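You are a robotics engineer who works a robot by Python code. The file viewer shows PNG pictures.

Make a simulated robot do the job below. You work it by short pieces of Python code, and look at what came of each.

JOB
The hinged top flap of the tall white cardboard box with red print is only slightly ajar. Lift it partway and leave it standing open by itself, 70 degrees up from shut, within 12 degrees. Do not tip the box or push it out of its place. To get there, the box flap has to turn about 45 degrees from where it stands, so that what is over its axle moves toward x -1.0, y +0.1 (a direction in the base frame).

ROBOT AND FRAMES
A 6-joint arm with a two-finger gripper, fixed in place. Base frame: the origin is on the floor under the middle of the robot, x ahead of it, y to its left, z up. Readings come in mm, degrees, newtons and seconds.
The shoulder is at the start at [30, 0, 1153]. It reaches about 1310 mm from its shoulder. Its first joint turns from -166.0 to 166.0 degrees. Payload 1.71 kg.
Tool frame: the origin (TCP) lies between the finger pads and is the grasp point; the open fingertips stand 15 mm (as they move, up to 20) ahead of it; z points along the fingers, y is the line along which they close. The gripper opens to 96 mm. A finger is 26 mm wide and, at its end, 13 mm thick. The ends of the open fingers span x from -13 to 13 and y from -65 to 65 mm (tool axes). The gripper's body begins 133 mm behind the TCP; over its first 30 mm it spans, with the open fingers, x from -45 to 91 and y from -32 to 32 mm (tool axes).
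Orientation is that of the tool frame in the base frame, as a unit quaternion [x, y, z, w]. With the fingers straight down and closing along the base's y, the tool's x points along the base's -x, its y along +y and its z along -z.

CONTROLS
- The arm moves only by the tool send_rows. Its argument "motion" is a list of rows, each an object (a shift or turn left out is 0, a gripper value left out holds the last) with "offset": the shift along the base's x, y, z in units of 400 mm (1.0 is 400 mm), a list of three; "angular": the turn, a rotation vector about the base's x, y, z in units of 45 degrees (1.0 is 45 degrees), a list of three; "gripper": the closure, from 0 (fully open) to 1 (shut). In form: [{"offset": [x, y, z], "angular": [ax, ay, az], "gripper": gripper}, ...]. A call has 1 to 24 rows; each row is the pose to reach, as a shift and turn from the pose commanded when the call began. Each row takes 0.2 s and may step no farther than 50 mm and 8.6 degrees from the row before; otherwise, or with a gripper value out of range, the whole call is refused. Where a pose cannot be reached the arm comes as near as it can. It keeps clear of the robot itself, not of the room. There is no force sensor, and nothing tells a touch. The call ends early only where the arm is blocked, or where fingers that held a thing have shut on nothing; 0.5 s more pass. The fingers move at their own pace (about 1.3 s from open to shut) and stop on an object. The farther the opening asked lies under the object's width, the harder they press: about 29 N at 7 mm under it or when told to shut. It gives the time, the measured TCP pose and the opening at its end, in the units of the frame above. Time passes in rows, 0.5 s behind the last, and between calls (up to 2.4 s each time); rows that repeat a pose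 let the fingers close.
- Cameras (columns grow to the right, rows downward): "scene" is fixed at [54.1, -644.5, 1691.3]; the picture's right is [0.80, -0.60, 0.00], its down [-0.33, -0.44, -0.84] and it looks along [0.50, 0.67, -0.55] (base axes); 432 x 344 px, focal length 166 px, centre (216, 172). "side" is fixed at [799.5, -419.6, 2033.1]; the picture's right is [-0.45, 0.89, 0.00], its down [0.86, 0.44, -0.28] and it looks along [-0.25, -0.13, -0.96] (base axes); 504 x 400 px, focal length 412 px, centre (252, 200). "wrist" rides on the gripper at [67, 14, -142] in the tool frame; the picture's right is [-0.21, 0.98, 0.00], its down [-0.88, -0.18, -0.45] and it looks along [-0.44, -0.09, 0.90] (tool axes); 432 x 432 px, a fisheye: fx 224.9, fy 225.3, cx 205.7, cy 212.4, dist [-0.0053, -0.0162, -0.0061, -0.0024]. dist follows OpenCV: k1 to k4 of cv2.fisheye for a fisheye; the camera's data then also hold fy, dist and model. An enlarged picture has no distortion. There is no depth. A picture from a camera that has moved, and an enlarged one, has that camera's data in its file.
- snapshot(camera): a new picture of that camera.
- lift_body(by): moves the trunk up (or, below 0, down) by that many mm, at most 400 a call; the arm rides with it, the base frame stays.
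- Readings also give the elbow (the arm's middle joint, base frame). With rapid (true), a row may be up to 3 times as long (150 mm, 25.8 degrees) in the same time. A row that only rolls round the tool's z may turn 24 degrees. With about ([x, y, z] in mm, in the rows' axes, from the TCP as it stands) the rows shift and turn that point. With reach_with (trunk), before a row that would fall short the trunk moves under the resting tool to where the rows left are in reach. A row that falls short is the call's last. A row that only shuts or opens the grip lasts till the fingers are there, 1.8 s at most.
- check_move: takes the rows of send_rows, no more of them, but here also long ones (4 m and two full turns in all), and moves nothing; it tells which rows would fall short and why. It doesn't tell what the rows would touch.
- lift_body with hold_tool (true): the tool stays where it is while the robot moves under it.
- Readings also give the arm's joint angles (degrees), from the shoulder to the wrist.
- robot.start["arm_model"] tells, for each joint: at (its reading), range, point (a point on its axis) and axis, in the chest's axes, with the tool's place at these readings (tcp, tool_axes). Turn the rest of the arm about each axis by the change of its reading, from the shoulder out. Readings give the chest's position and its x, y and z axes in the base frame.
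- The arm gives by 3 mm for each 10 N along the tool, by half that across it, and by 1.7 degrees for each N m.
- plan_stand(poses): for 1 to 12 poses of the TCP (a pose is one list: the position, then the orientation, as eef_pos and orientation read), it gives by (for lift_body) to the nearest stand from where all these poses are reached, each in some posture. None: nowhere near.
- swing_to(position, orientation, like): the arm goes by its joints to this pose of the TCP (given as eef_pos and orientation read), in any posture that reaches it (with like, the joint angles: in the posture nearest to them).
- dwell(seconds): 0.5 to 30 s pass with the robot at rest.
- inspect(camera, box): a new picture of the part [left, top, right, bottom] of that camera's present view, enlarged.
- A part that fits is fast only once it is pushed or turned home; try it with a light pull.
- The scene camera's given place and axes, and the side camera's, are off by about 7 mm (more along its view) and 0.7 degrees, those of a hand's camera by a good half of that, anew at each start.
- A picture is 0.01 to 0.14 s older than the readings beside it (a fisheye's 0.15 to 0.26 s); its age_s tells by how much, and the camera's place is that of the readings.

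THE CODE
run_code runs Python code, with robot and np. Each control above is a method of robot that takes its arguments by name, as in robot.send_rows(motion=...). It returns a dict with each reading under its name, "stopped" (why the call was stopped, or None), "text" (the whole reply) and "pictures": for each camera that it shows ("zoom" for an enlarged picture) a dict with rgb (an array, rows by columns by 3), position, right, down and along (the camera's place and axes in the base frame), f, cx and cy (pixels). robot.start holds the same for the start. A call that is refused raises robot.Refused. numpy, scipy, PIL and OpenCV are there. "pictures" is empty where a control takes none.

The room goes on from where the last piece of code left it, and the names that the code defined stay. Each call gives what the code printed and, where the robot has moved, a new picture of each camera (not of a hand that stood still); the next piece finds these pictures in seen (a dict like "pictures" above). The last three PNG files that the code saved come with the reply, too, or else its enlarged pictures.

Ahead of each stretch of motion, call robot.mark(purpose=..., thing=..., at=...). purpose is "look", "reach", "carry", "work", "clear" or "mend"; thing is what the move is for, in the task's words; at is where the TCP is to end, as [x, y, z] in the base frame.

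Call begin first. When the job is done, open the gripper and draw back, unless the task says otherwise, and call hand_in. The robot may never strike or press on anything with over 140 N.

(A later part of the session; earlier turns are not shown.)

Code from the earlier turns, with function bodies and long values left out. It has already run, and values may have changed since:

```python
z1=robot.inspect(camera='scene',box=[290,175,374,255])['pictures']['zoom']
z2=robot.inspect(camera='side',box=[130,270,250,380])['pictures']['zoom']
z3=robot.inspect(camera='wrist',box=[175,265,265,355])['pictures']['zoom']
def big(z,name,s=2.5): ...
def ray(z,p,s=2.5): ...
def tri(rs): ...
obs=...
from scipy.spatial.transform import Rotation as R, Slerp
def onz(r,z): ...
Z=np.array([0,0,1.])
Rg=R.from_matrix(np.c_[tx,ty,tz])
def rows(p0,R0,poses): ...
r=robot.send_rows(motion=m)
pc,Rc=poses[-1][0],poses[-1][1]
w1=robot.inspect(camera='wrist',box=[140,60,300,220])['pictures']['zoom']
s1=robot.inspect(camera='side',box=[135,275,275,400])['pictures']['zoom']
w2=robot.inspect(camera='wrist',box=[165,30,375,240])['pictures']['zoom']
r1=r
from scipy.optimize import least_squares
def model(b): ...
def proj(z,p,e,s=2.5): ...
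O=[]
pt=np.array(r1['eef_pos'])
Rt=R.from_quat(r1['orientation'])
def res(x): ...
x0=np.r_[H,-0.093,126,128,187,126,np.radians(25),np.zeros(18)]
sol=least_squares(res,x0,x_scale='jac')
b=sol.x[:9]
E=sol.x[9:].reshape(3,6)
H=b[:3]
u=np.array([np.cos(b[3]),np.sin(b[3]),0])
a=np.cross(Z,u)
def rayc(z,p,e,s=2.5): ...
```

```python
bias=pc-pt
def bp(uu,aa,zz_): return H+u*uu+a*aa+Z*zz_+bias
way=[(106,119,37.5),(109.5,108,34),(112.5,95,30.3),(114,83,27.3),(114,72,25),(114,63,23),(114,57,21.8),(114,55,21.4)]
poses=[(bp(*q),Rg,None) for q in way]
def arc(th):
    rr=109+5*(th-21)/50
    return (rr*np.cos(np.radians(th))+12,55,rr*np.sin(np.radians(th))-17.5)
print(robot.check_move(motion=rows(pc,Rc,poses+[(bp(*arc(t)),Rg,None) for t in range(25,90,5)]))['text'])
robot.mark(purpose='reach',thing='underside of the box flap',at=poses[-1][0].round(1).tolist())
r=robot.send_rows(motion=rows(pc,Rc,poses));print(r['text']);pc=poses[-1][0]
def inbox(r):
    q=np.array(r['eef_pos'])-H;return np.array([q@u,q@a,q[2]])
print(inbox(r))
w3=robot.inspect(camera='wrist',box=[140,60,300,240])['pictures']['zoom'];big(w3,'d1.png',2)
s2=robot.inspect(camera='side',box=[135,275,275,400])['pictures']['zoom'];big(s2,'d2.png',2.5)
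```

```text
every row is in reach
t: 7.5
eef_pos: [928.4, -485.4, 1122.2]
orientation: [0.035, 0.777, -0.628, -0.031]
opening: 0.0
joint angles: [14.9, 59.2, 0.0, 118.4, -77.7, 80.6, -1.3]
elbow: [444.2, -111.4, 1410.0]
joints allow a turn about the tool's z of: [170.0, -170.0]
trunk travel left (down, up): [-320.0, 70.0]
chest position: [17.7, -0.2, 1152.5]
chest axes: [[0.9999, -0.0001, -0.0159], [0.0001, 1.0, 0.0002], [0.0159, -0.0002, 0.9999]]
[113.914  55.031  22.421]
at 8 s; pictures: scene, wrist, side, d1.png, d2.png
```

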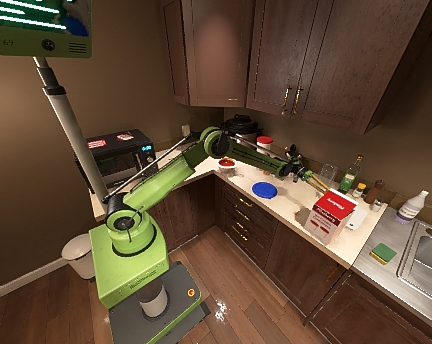

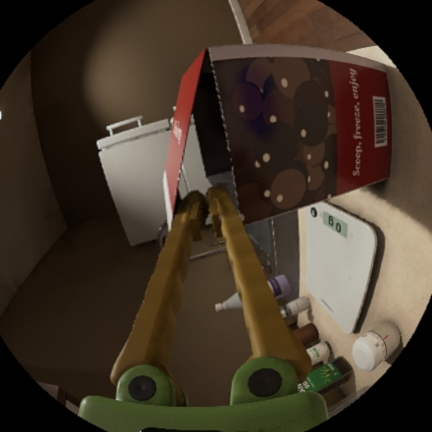

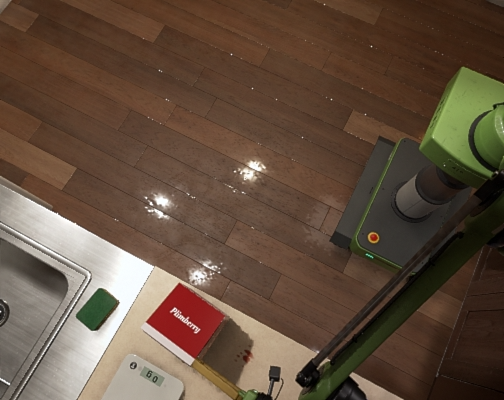

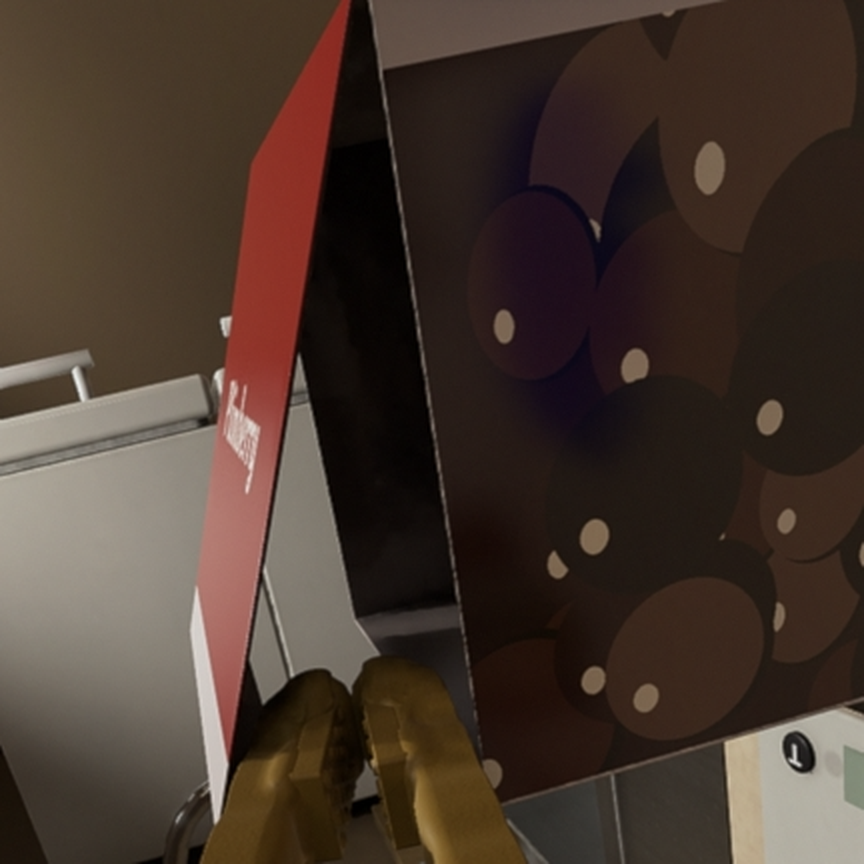

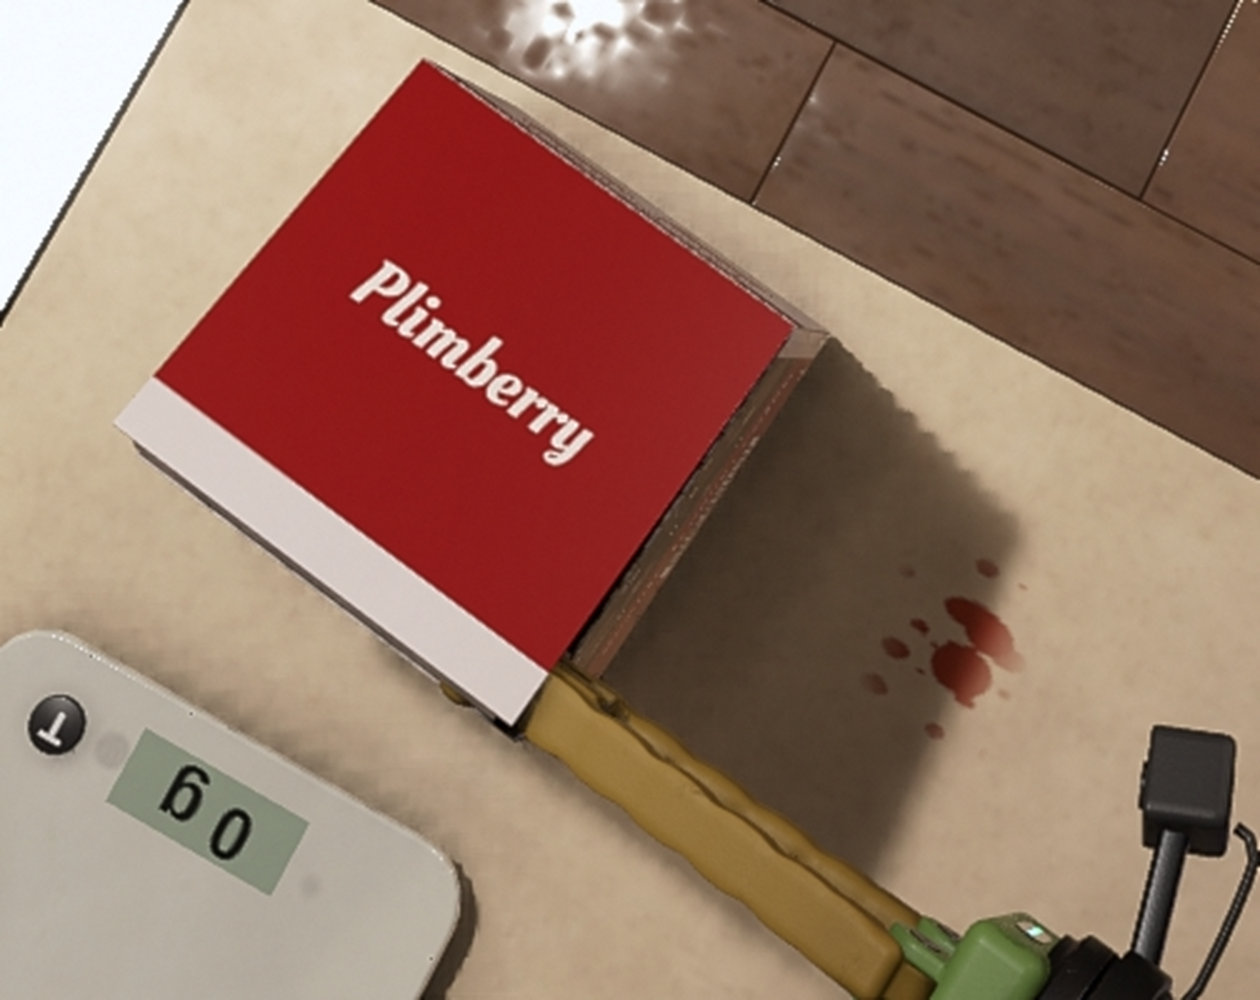

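```python
b0=b.copy()
def refit(ob,b):
    def rs(x):
        bb=b.copy();bb[[0,1,3,8]]=x;M=model(bb)
        return np.concatenate([proj(z,M[k],E[ci],s)-p for z,ci,s,d in ob for k,p in d.items()])
    so=least_squares(rs,b[[0,1,3,8]],x_scale='jac');bb=b.copy();bb[[0,1,3,8]]=so.x
    c=lambda q:q[:2]+64*np.array([np.cos(q[3]),np.sin(q[3])])
    print('hinge',bb[:3],'yaw,flap',np.degrees(bb[[3,8]]),'centre shift',c(bb)-c(b0),'max px',np.abs(so.fun).max().round(1))
    return bb
b=refit([(s2,1,2.5,{'hingeR':(424,60),'hingeL':(791,327),'tipL':(513,725),'tipR':(113,424),'redR':(155,376),'redL':(549,674),'botL':(829,336)}),(w3,2,2,{'hingeR':(252,162),'tipR':(190,628),'redR':(196,585),'redL':(229,762),'farR':(357,620)})],b)
H=b[:3];u=np.array([np.cos(b[3]),np.sin(b[3]),0]);a=np.cross(Z,u)
q=inbox(r);print(q)
assert abs(np.degrees(b[3])+7.3)<1.5
bias=pc-np.array(r['eef_pos'])
th0=np.degrees(np.arctan2(q[2]+17.5,q[0]-12));r0=np.hypot(q[2]+17.5,q[0]-12);a0=q[1];print(th0,r0)
def arc(th):
    rr=r0+5*(th-th0)/50
    return (rr*np.cos(np.radians(th))+12,a0,rr*np.sin(np.radians(th))-17.5)
poses=[(bp(*arc(t)),Rg,None) for t in (23,25,27.5,30.5,33.5,36.5,39.5,42,44)]
robot.mark(purpose='work',thing='top flap of the white cardboard box',at=poses[-1][0].round(1).tolist())
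r=robot.send_rows(motion=rows(pc,Rc,poses));print(r['text']);pc=poses[-1][0]
print(inbox(r))
z4=robot.inspect(camera='scene',box=[290,175,374,255])['pictures']['zoom'];big(z4,'e1.png')
s3=robot.inspect(camera='side',box=[135,275,275,400])['pictures']['zoom'];big(s3,'e2.png',2.5)
```

```text
hinge [ 812.124 -530.013 1099.779] yaw,flap [-6.916 23.25 ] centre shift [ 2.157 -2.259] max px 6.2
[110.058  58.289  22.421]
22.152251553823866 105.87313901922623
t: 9.7
eef_pos: [907.2, -481.9, 1156.0]
orientation: [0.035, 0.777, -0.628, -0.03]
opening: 0.0
joint angles: [15.1, 54.6, 0.0, 118.2, -77.7, 80.4, -1.4]
elbow: [418.9, -104.7, 1443.2]
joints allow a turn about the tool's z of: [170.0, -170.0]
trunk travel left (down, up): [-320.0, 70.0]
chest position: [17.8, -0.1, 1152.4]
chest axes: [[0.9999, -0.0001, -0.016], [0.0001, 1.0, 0.0], [0.016, 0.0, 0.9999]]
[88.591 59.211 56.221]
at 10 s; pictures: scene, wrist, side, e1.png, e2.png
```

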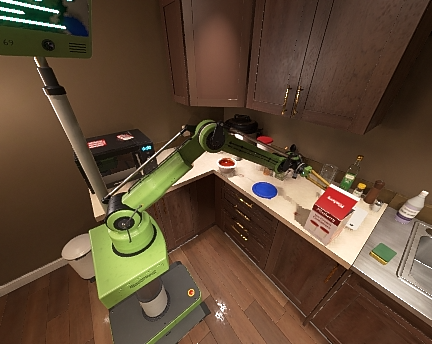

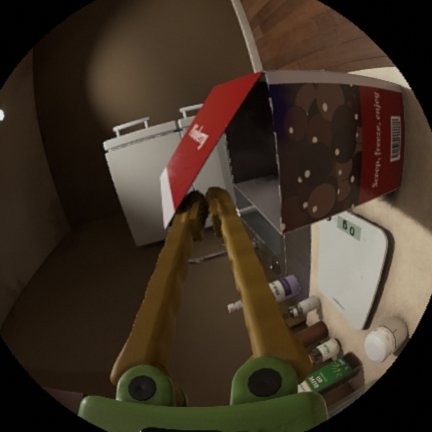

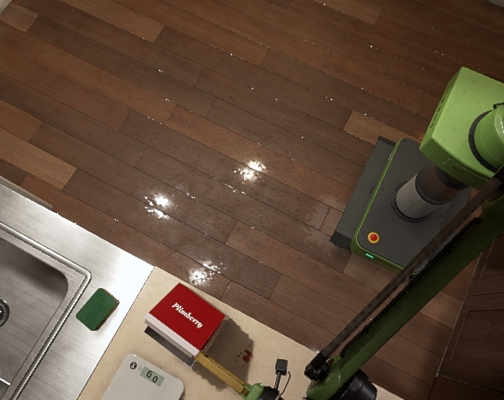

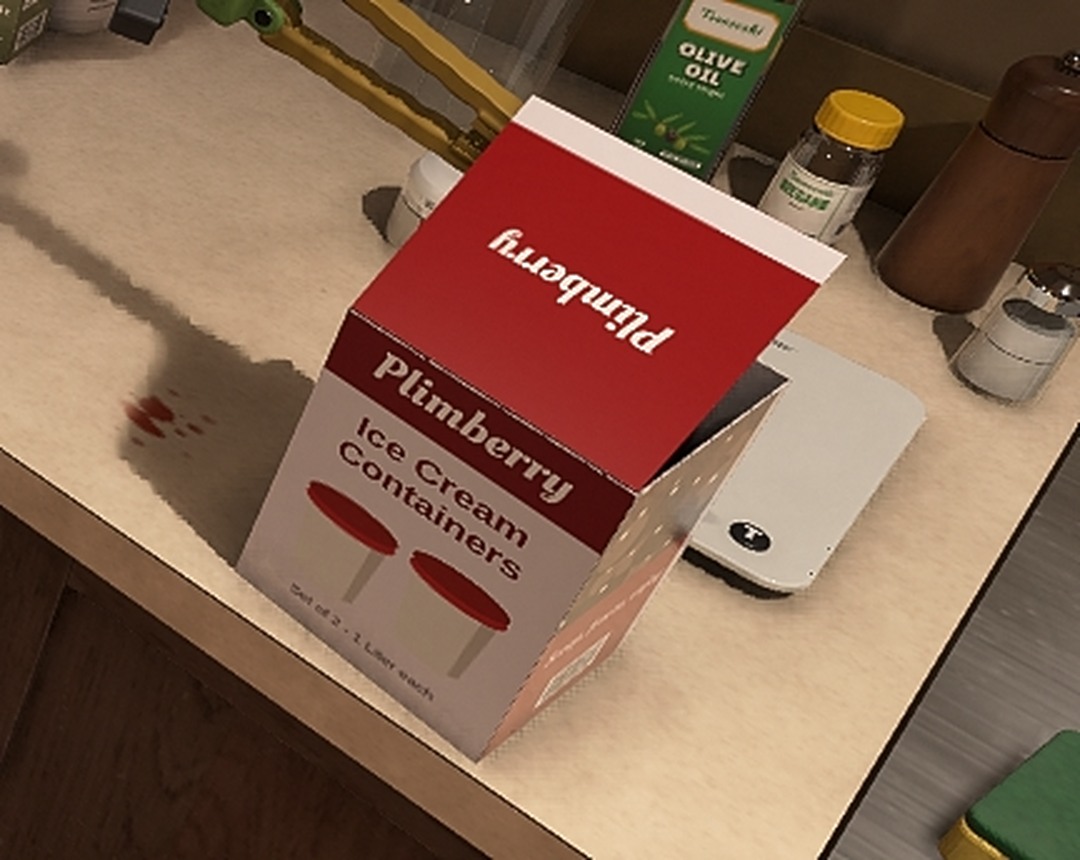

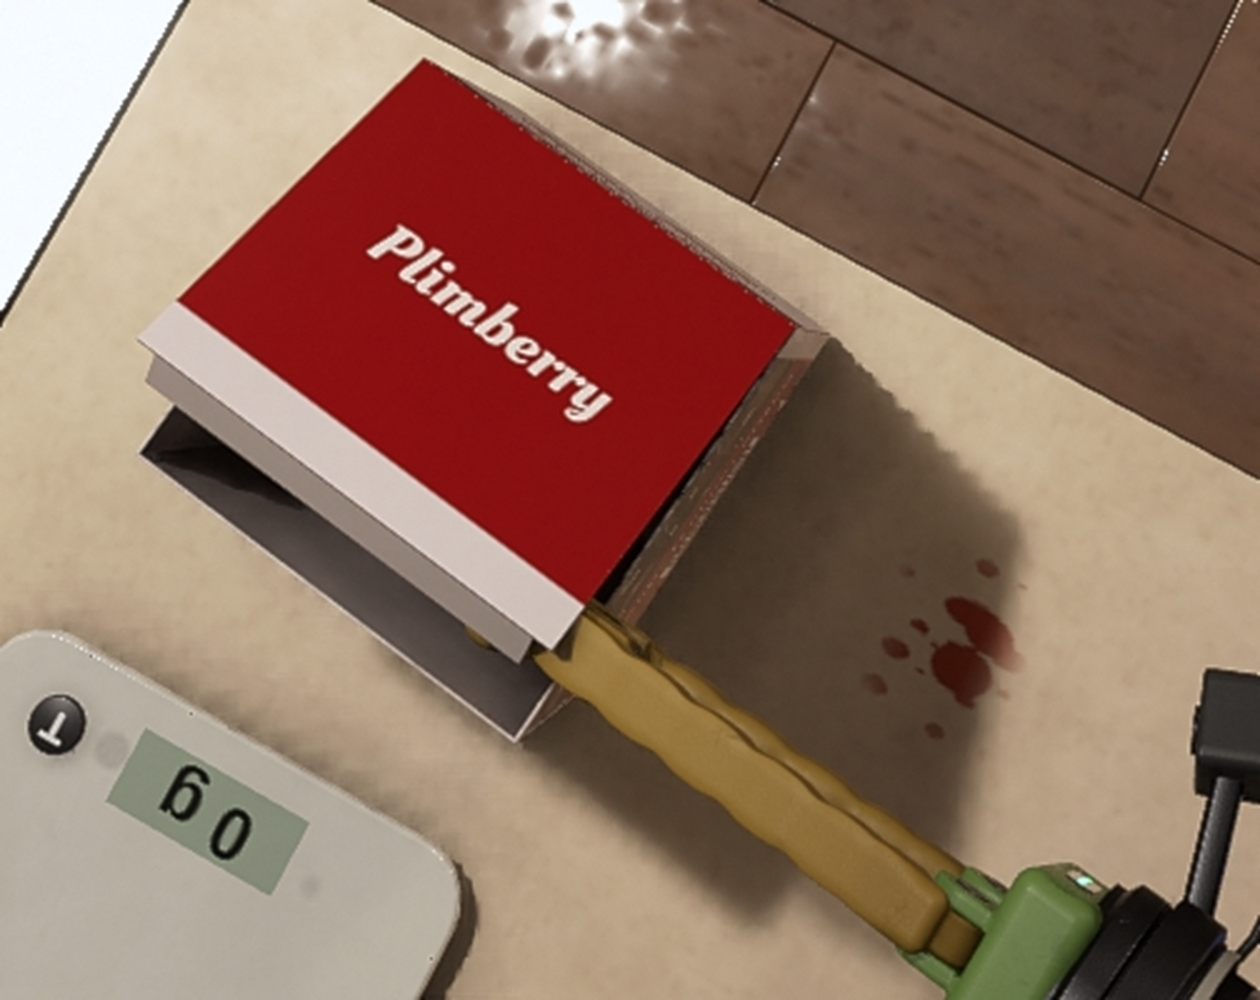

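```python
b=refit([(s3,1,2.5,{'hingeR':(424,59),'hingeL':(794,326),'tipL':(554,650),'tipR':(137,339),'redR':(177,300),'redL':(585,605),'botL':(829,336),'farL':(516,742),'farR':(138,452)}),(z4,0,2.5,{'hingeR':(637,492),'hingeL':(352,308),'tipL':(532,95),'tipR':(847,257),'redL':(512,121),'redR':(822,284),'farR':(790,379)})],b)
M=model(b);f=u*np.cos(b[8])+Z*np.sin(b[8]);n=-u*np.sin(b[8])+Z*np.cos(b[8])
for p,aa in(((519,663),58),((146,381),-58)):
    o,d=rayc(s3,p,E[1]);x=o+d*((M['tipL']-o)@f)/(d@f)-H;print('lip corner if square',x@f,x@a,x@n)
w4=robot.inspect(camera='wrist',box=[145,150,245,250])['pictures']['zoom'];big(w4,'f1.png',2)
```

```text
hinge [ 811.599 -529.833 1099.779] yaw,flap [-7.109 44.235] centre shift [ 1.606 -2.294] max px 3.2
lip corner if square 127.54630655497863 58.14316124356368 -11.843637860868343
lip corner if square 127.54630655497863 -57.83163610929947 -10.850763130501528
at 10 s; pictures: f1.png
```

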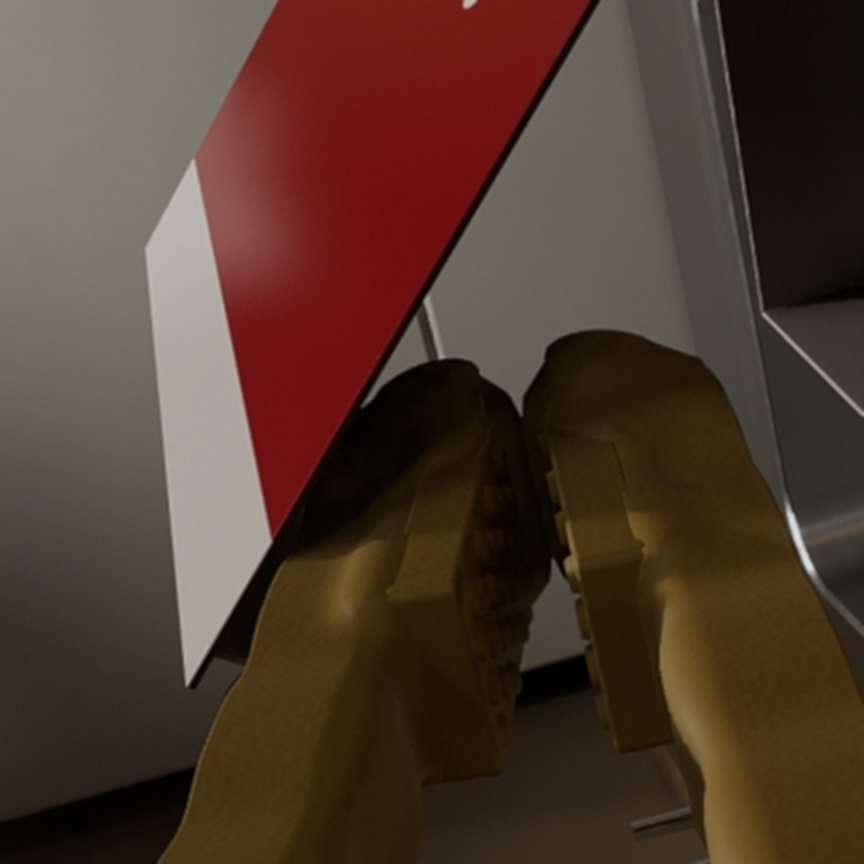

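```python
poses=[(bp(*(np.array(arc(t))-[0,min(2,(t-44)/8),0])),Rg,None) for t in (45.5,48,51,54,57,60,63,66,68.5,70.3,71.3)]
robot.mark(purpose='work',thing='top flap of the white cardboard box',at=poses[-1][0].round(1).tolist())
r=robot.send_rows(motion=rows(pc,Rc,poses));print(r['text']);pc=poses[-1][0]
print(inbox(r))
z5=robot.inspect(camera='scene',box=[290,175,374,255])['pictures']['zoom'];big(z5,'g1.png')
s4=robot.inspect(camera='side',box=[135,275,275,400])['pictures']['zoom'];big(s4,'g2.png',2.5)
```

```text
t: 12.3
eef_pos: [865.9, -478.6, 1184.8]
orientation: [0.036, 0.777, -0.628, -0.031]
opening: 0.0
joint angles: [15.6, 48.5, 0.0, 120.2, -77.7, 79.9, -1.5]
elbow: [388.6, -100.4, 1486.6]
joints allow a turn about the tool's z of: [170.0, -170.0]
trunk travel left (down, up): [-320.0, 70.0]
chest position: [17.7, -0.1, 1152.4]
chest axes: [[0.9999, 0.0, -0.0159], [0.0, 1.0, 0.0], [0.0159, 0.0, 0.9999]]
[47.194 57.514 85.021]
at 12 s; pictures: scene, wrist, side, g1.png, g2.png
```

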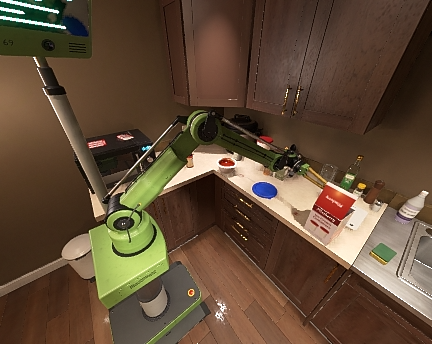

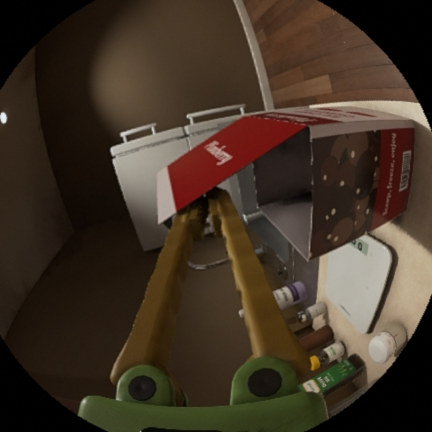

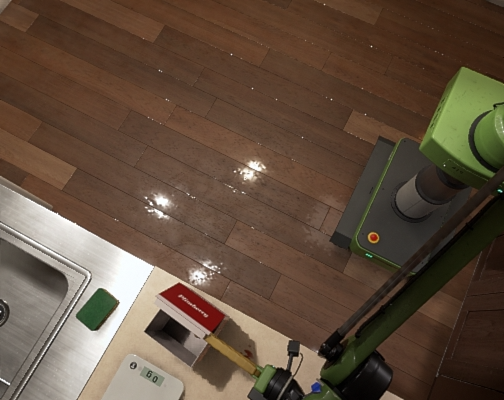

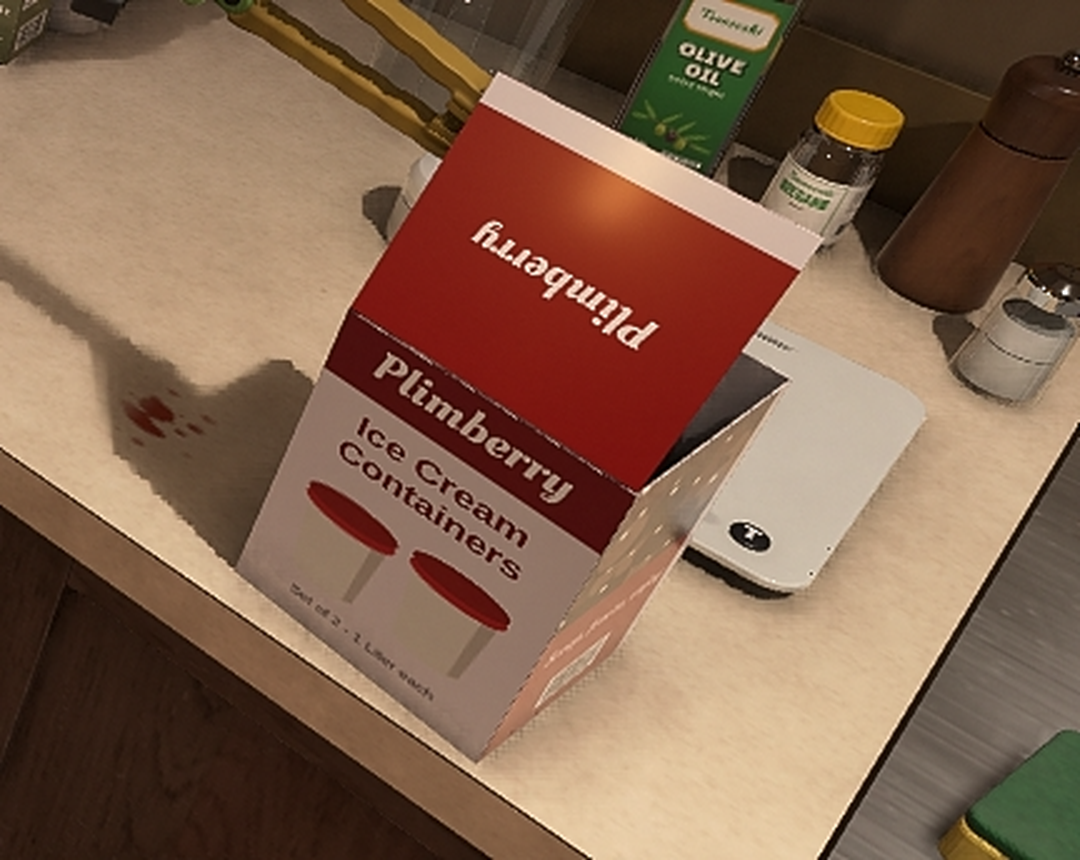

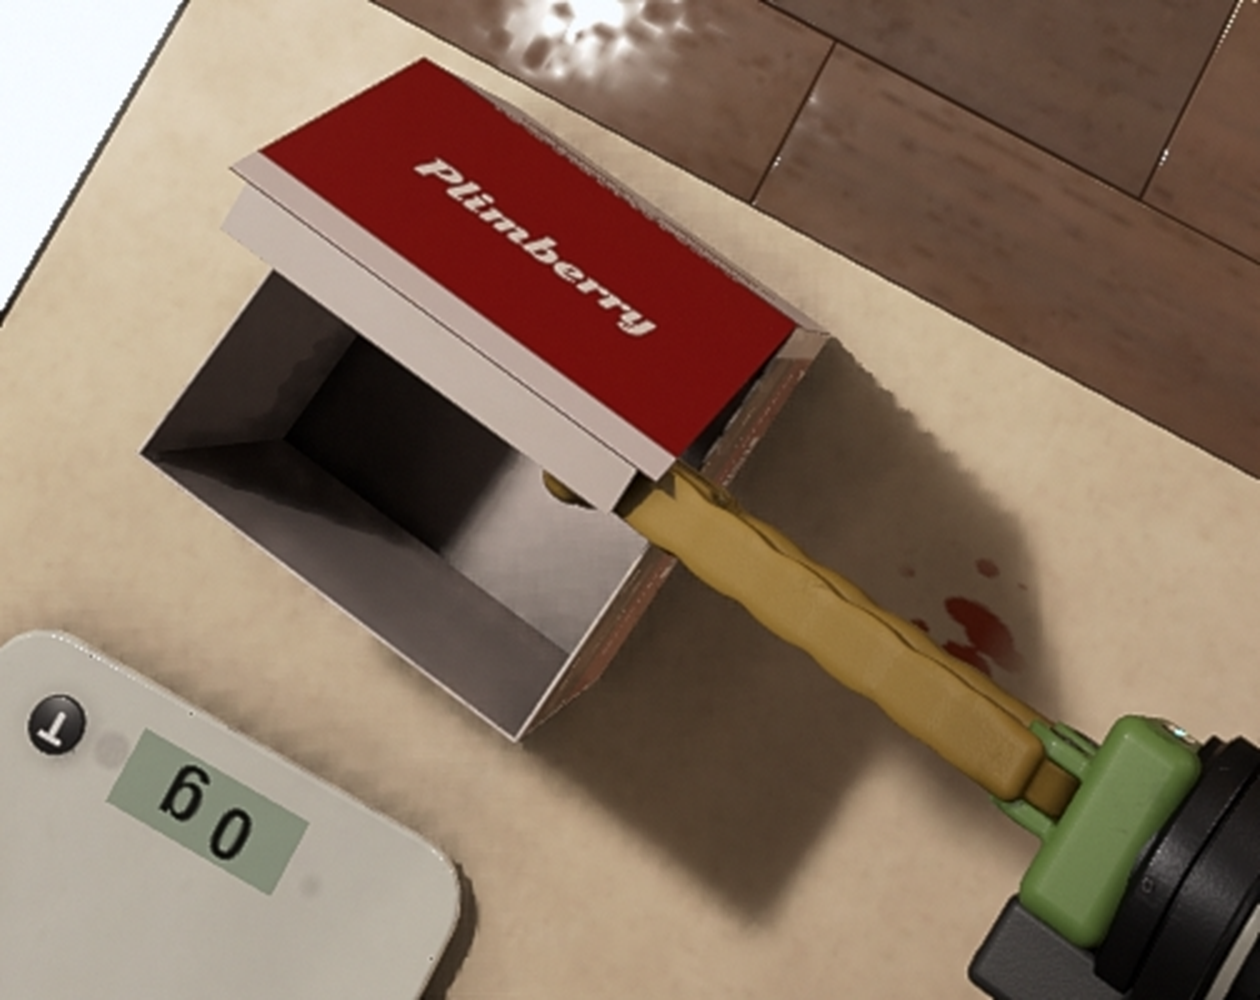

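```python
b=refit([(s4,1,2.5,{'hingeR':(424,58),'hingeL':(795,325),'tipL':(659,481),'tipR':(229,168),'redR':(257,152),'redL':(677,459),'botL':(829,336),'farL':(516,742),'farR':(138,452)}),(z5,0,2.5,{'hingeR':(637,492),'hingeL':(352,309),'tipL':(497,72),'tipR':(823,238),'redL':(479,102),'redR':(799,271),'farR':(790,379)})],b)
assert 66<np.degrees(b[8])<76
poses=[(pc+u*du+a*da+Z*dz,Rg,None) for du,da,dz in ((2.5,0,-1.5),(7,0.5,-4.5),(12,3,-8),(15,7,-10))]
robot.mark(purpose='clear',thing='top flap of the white cardboard box',at=poses[-1][0].round(1).tolist())
r=robot.send_rows(motion=rows(pc,Rc,poses));print(r['text']);pc=poses[-1][0]
print(inbox(r))
s5=robot.inspect(camera='side',box=[135,275,275,400])['pictures']['zoom'];big(s5,'h2.png',2.5)
```

```text
hinge [ 811.415 -529.831 1099.779] yaw,flap [-7.023 69.983] centre shift [ 1.434 -2.197] max px 3.3
t: 13.4
eef_pos: [881.8, -475.2, 1175.9]
orientation: [0.036, 0.776, -0.629, -0.031]
opening: 0.0
joint angles: [15.0, 50.5, 0.0, 119.6, -77.7, 80.5, -1.3]
elbow: [403.7, -100.1, 1470.7]
joints allow a turn about the tool's z of: [170.0, -170.0]
trunk travel left (down, up): [-320.0, 70.0]
chest position: [17.8, 0.1, 1152.4]
chest axes: [[0.9999, 0.0, -0.0159], [0.0, 1.0, -0.0001], [0.0159, 0.0001, 0.9999]]
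[62.569 62.803 76.121]
at 13 s; pictures: scene, wrist, side, h2.png
```

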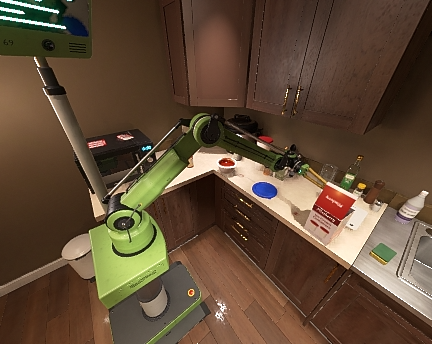

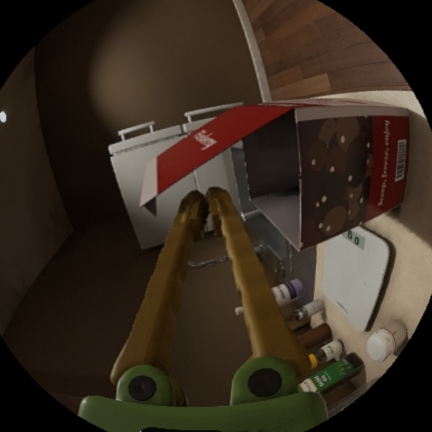

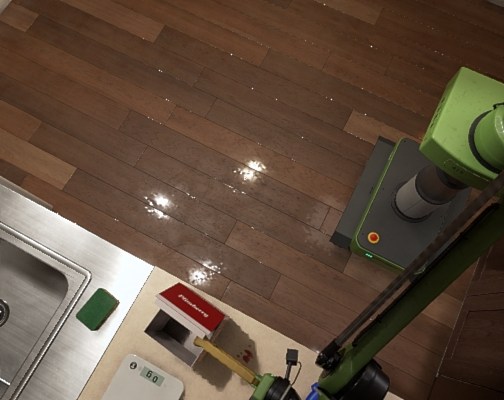

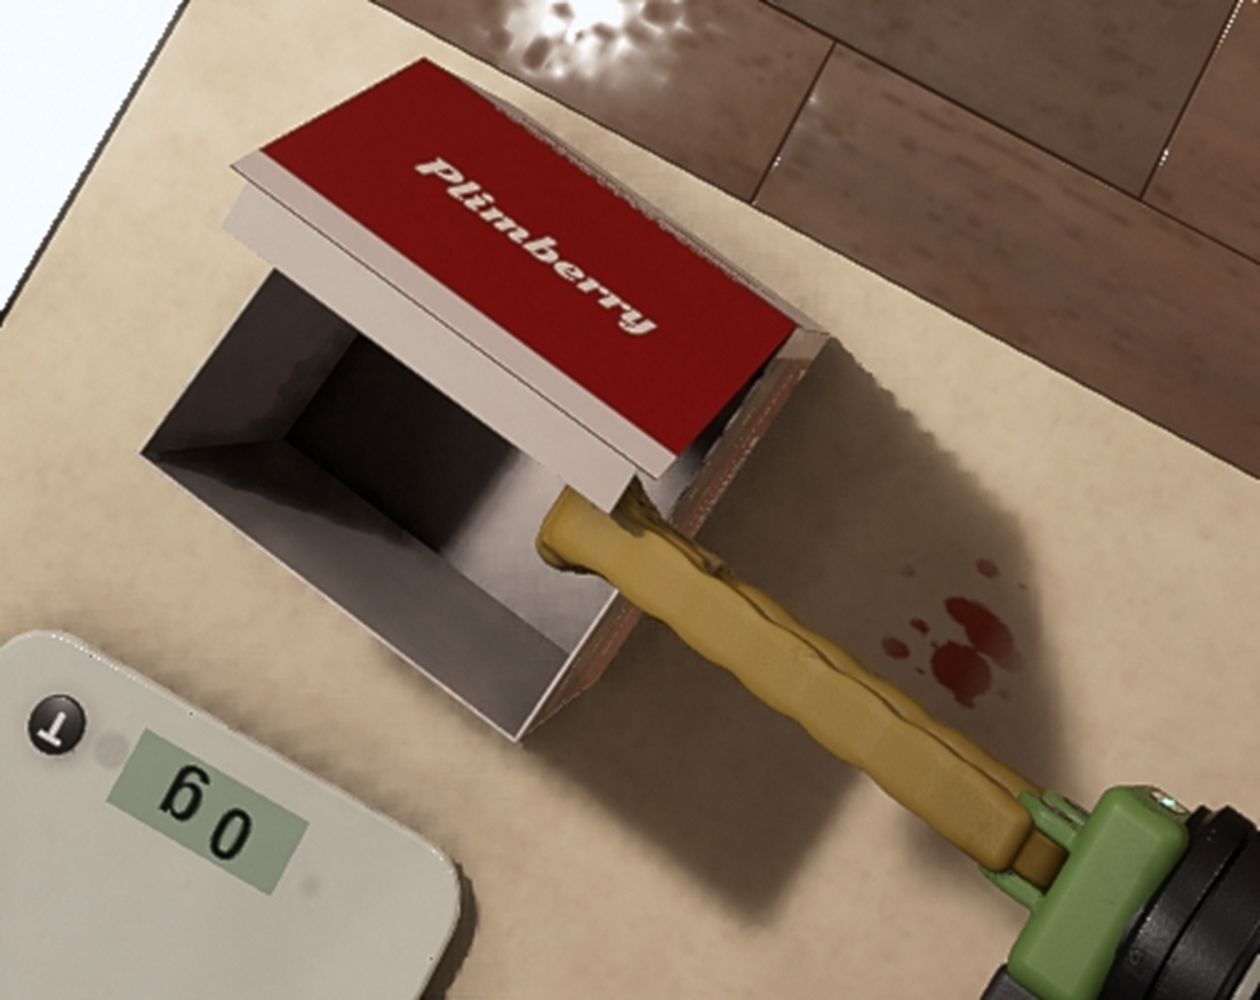

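```python
way=[(1,10,0,1),(2,28,2,1),(2,52,6,1),(-3,78,12,0.85),(-16,102,19,0.65),(-38,121,26,0.45),(-65,134,32,0.25),(-92,142,37,0.1),(-112,146,40,0),(-120,147,41,0)]
poses=[(pc+u*du+a*da+Z*dz,Rg,g) for du,da,dz,g in way]
m=rows(pc,Rc,poses);t=robot.check_move(motion=m)['text'];print(t);assert 'every row' in t
robot.mark(purpose='clear',thing='top flap of the white cardboard box',at=poses[-1][0].round(1).tolist())
r=robot.send_rows(motion=m);print(r['text']);pc=poses[-1][0]
z6=robot.inspect(camera='scene',box=[290,175,374,255])['pictures']['zoom'];big(z6,'i1.png')
s6=robot.inspect(camera='side',box=[135,275,275,400])['pictures']['zoom'];big(s6,'i2.png',2.5)
```

```text
every row is in reach
t: 15.9
eef_pos: [780.9, -313.5, 1215.9]
orientation: [0.036, 0.775, -0.63, -0.03]
opening: 95.7
joint angles: [5.2, 35.4, 0.0, 127.2, -78.1, 89.9, 0.9]
elbow: [319.0, -24.6, 1557.9]
joints allow a turn about the tool's z of: [170.0, -170.0]
trunk travel left (down, up): [-320.0, 70.0]
chest position: [17.7, 0.0, 1152.4]
chest axes: [[0.9999, 0.0, -0.0159], [0.0, 1.0, 0.0], [0.0159, 0.0, 0.9999]]
at 16 s; pictures: scene, wrist, side, i1.png, i2.png
```

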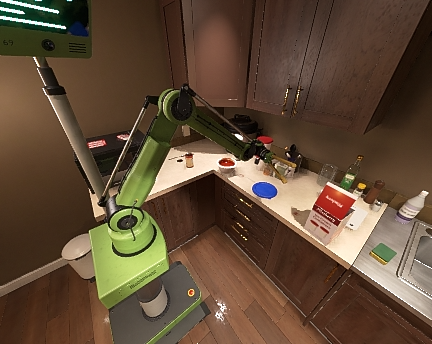

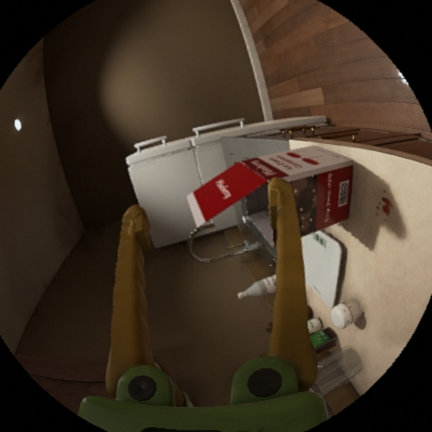

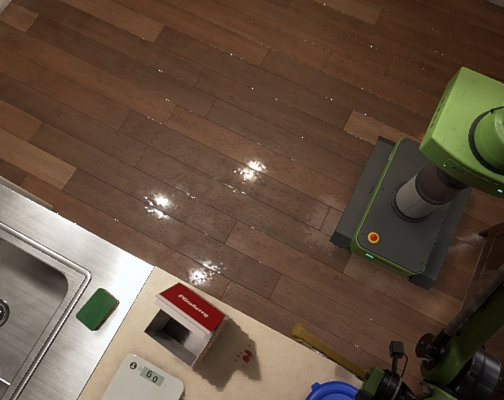

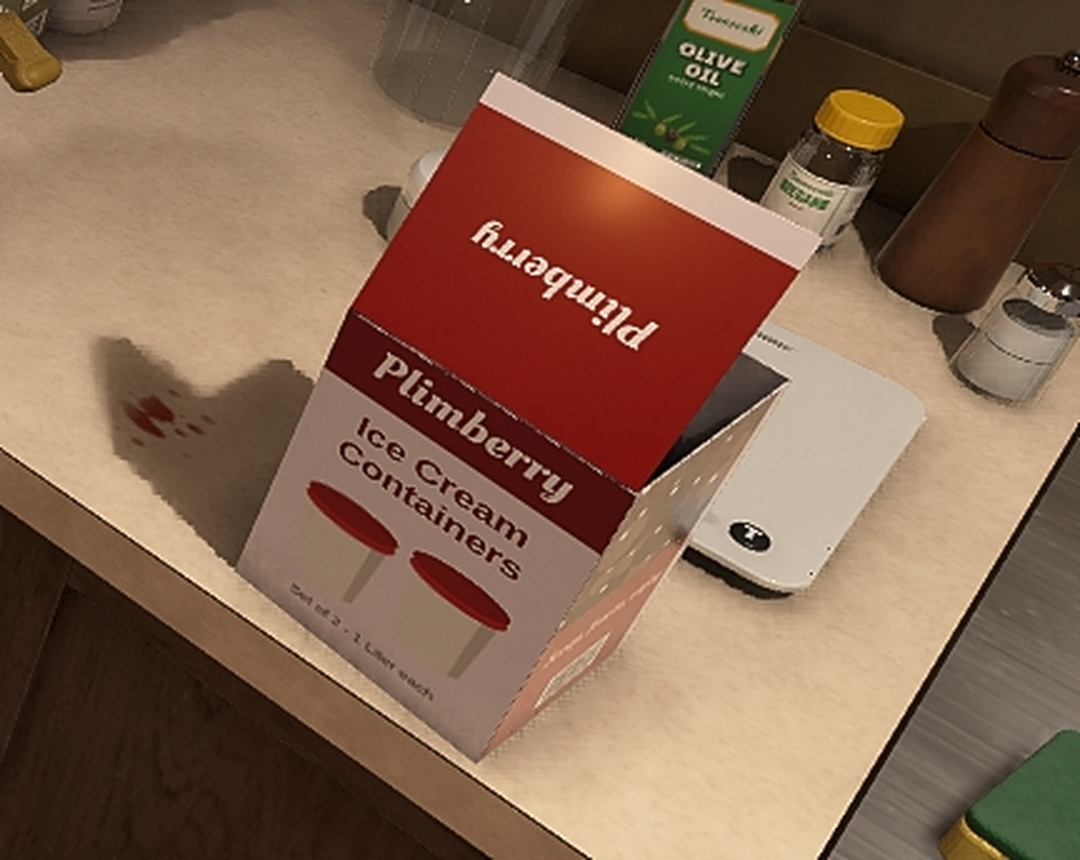

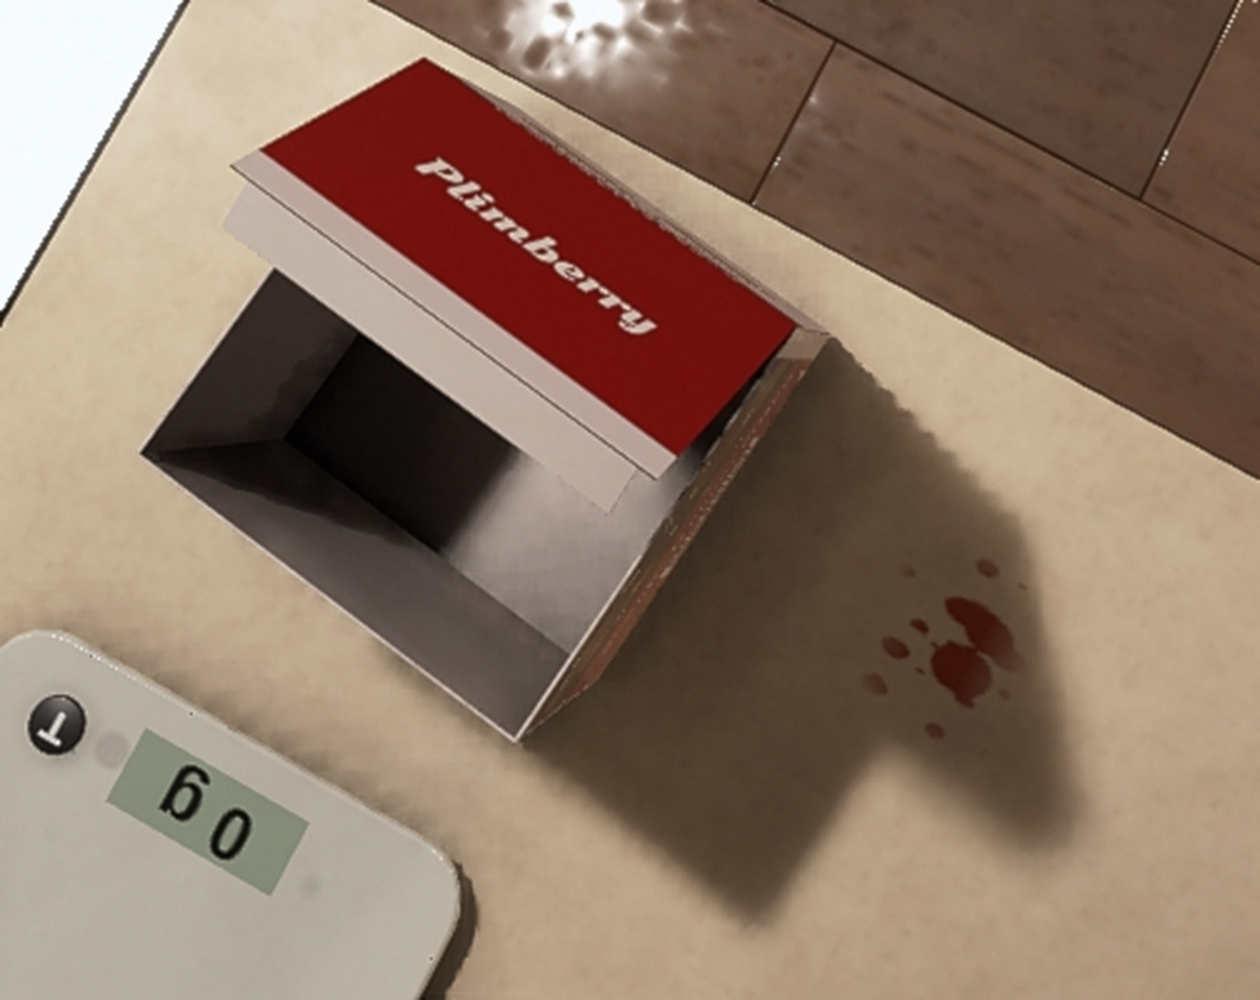

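Request:
hand_in()

```text
Handed in.
```

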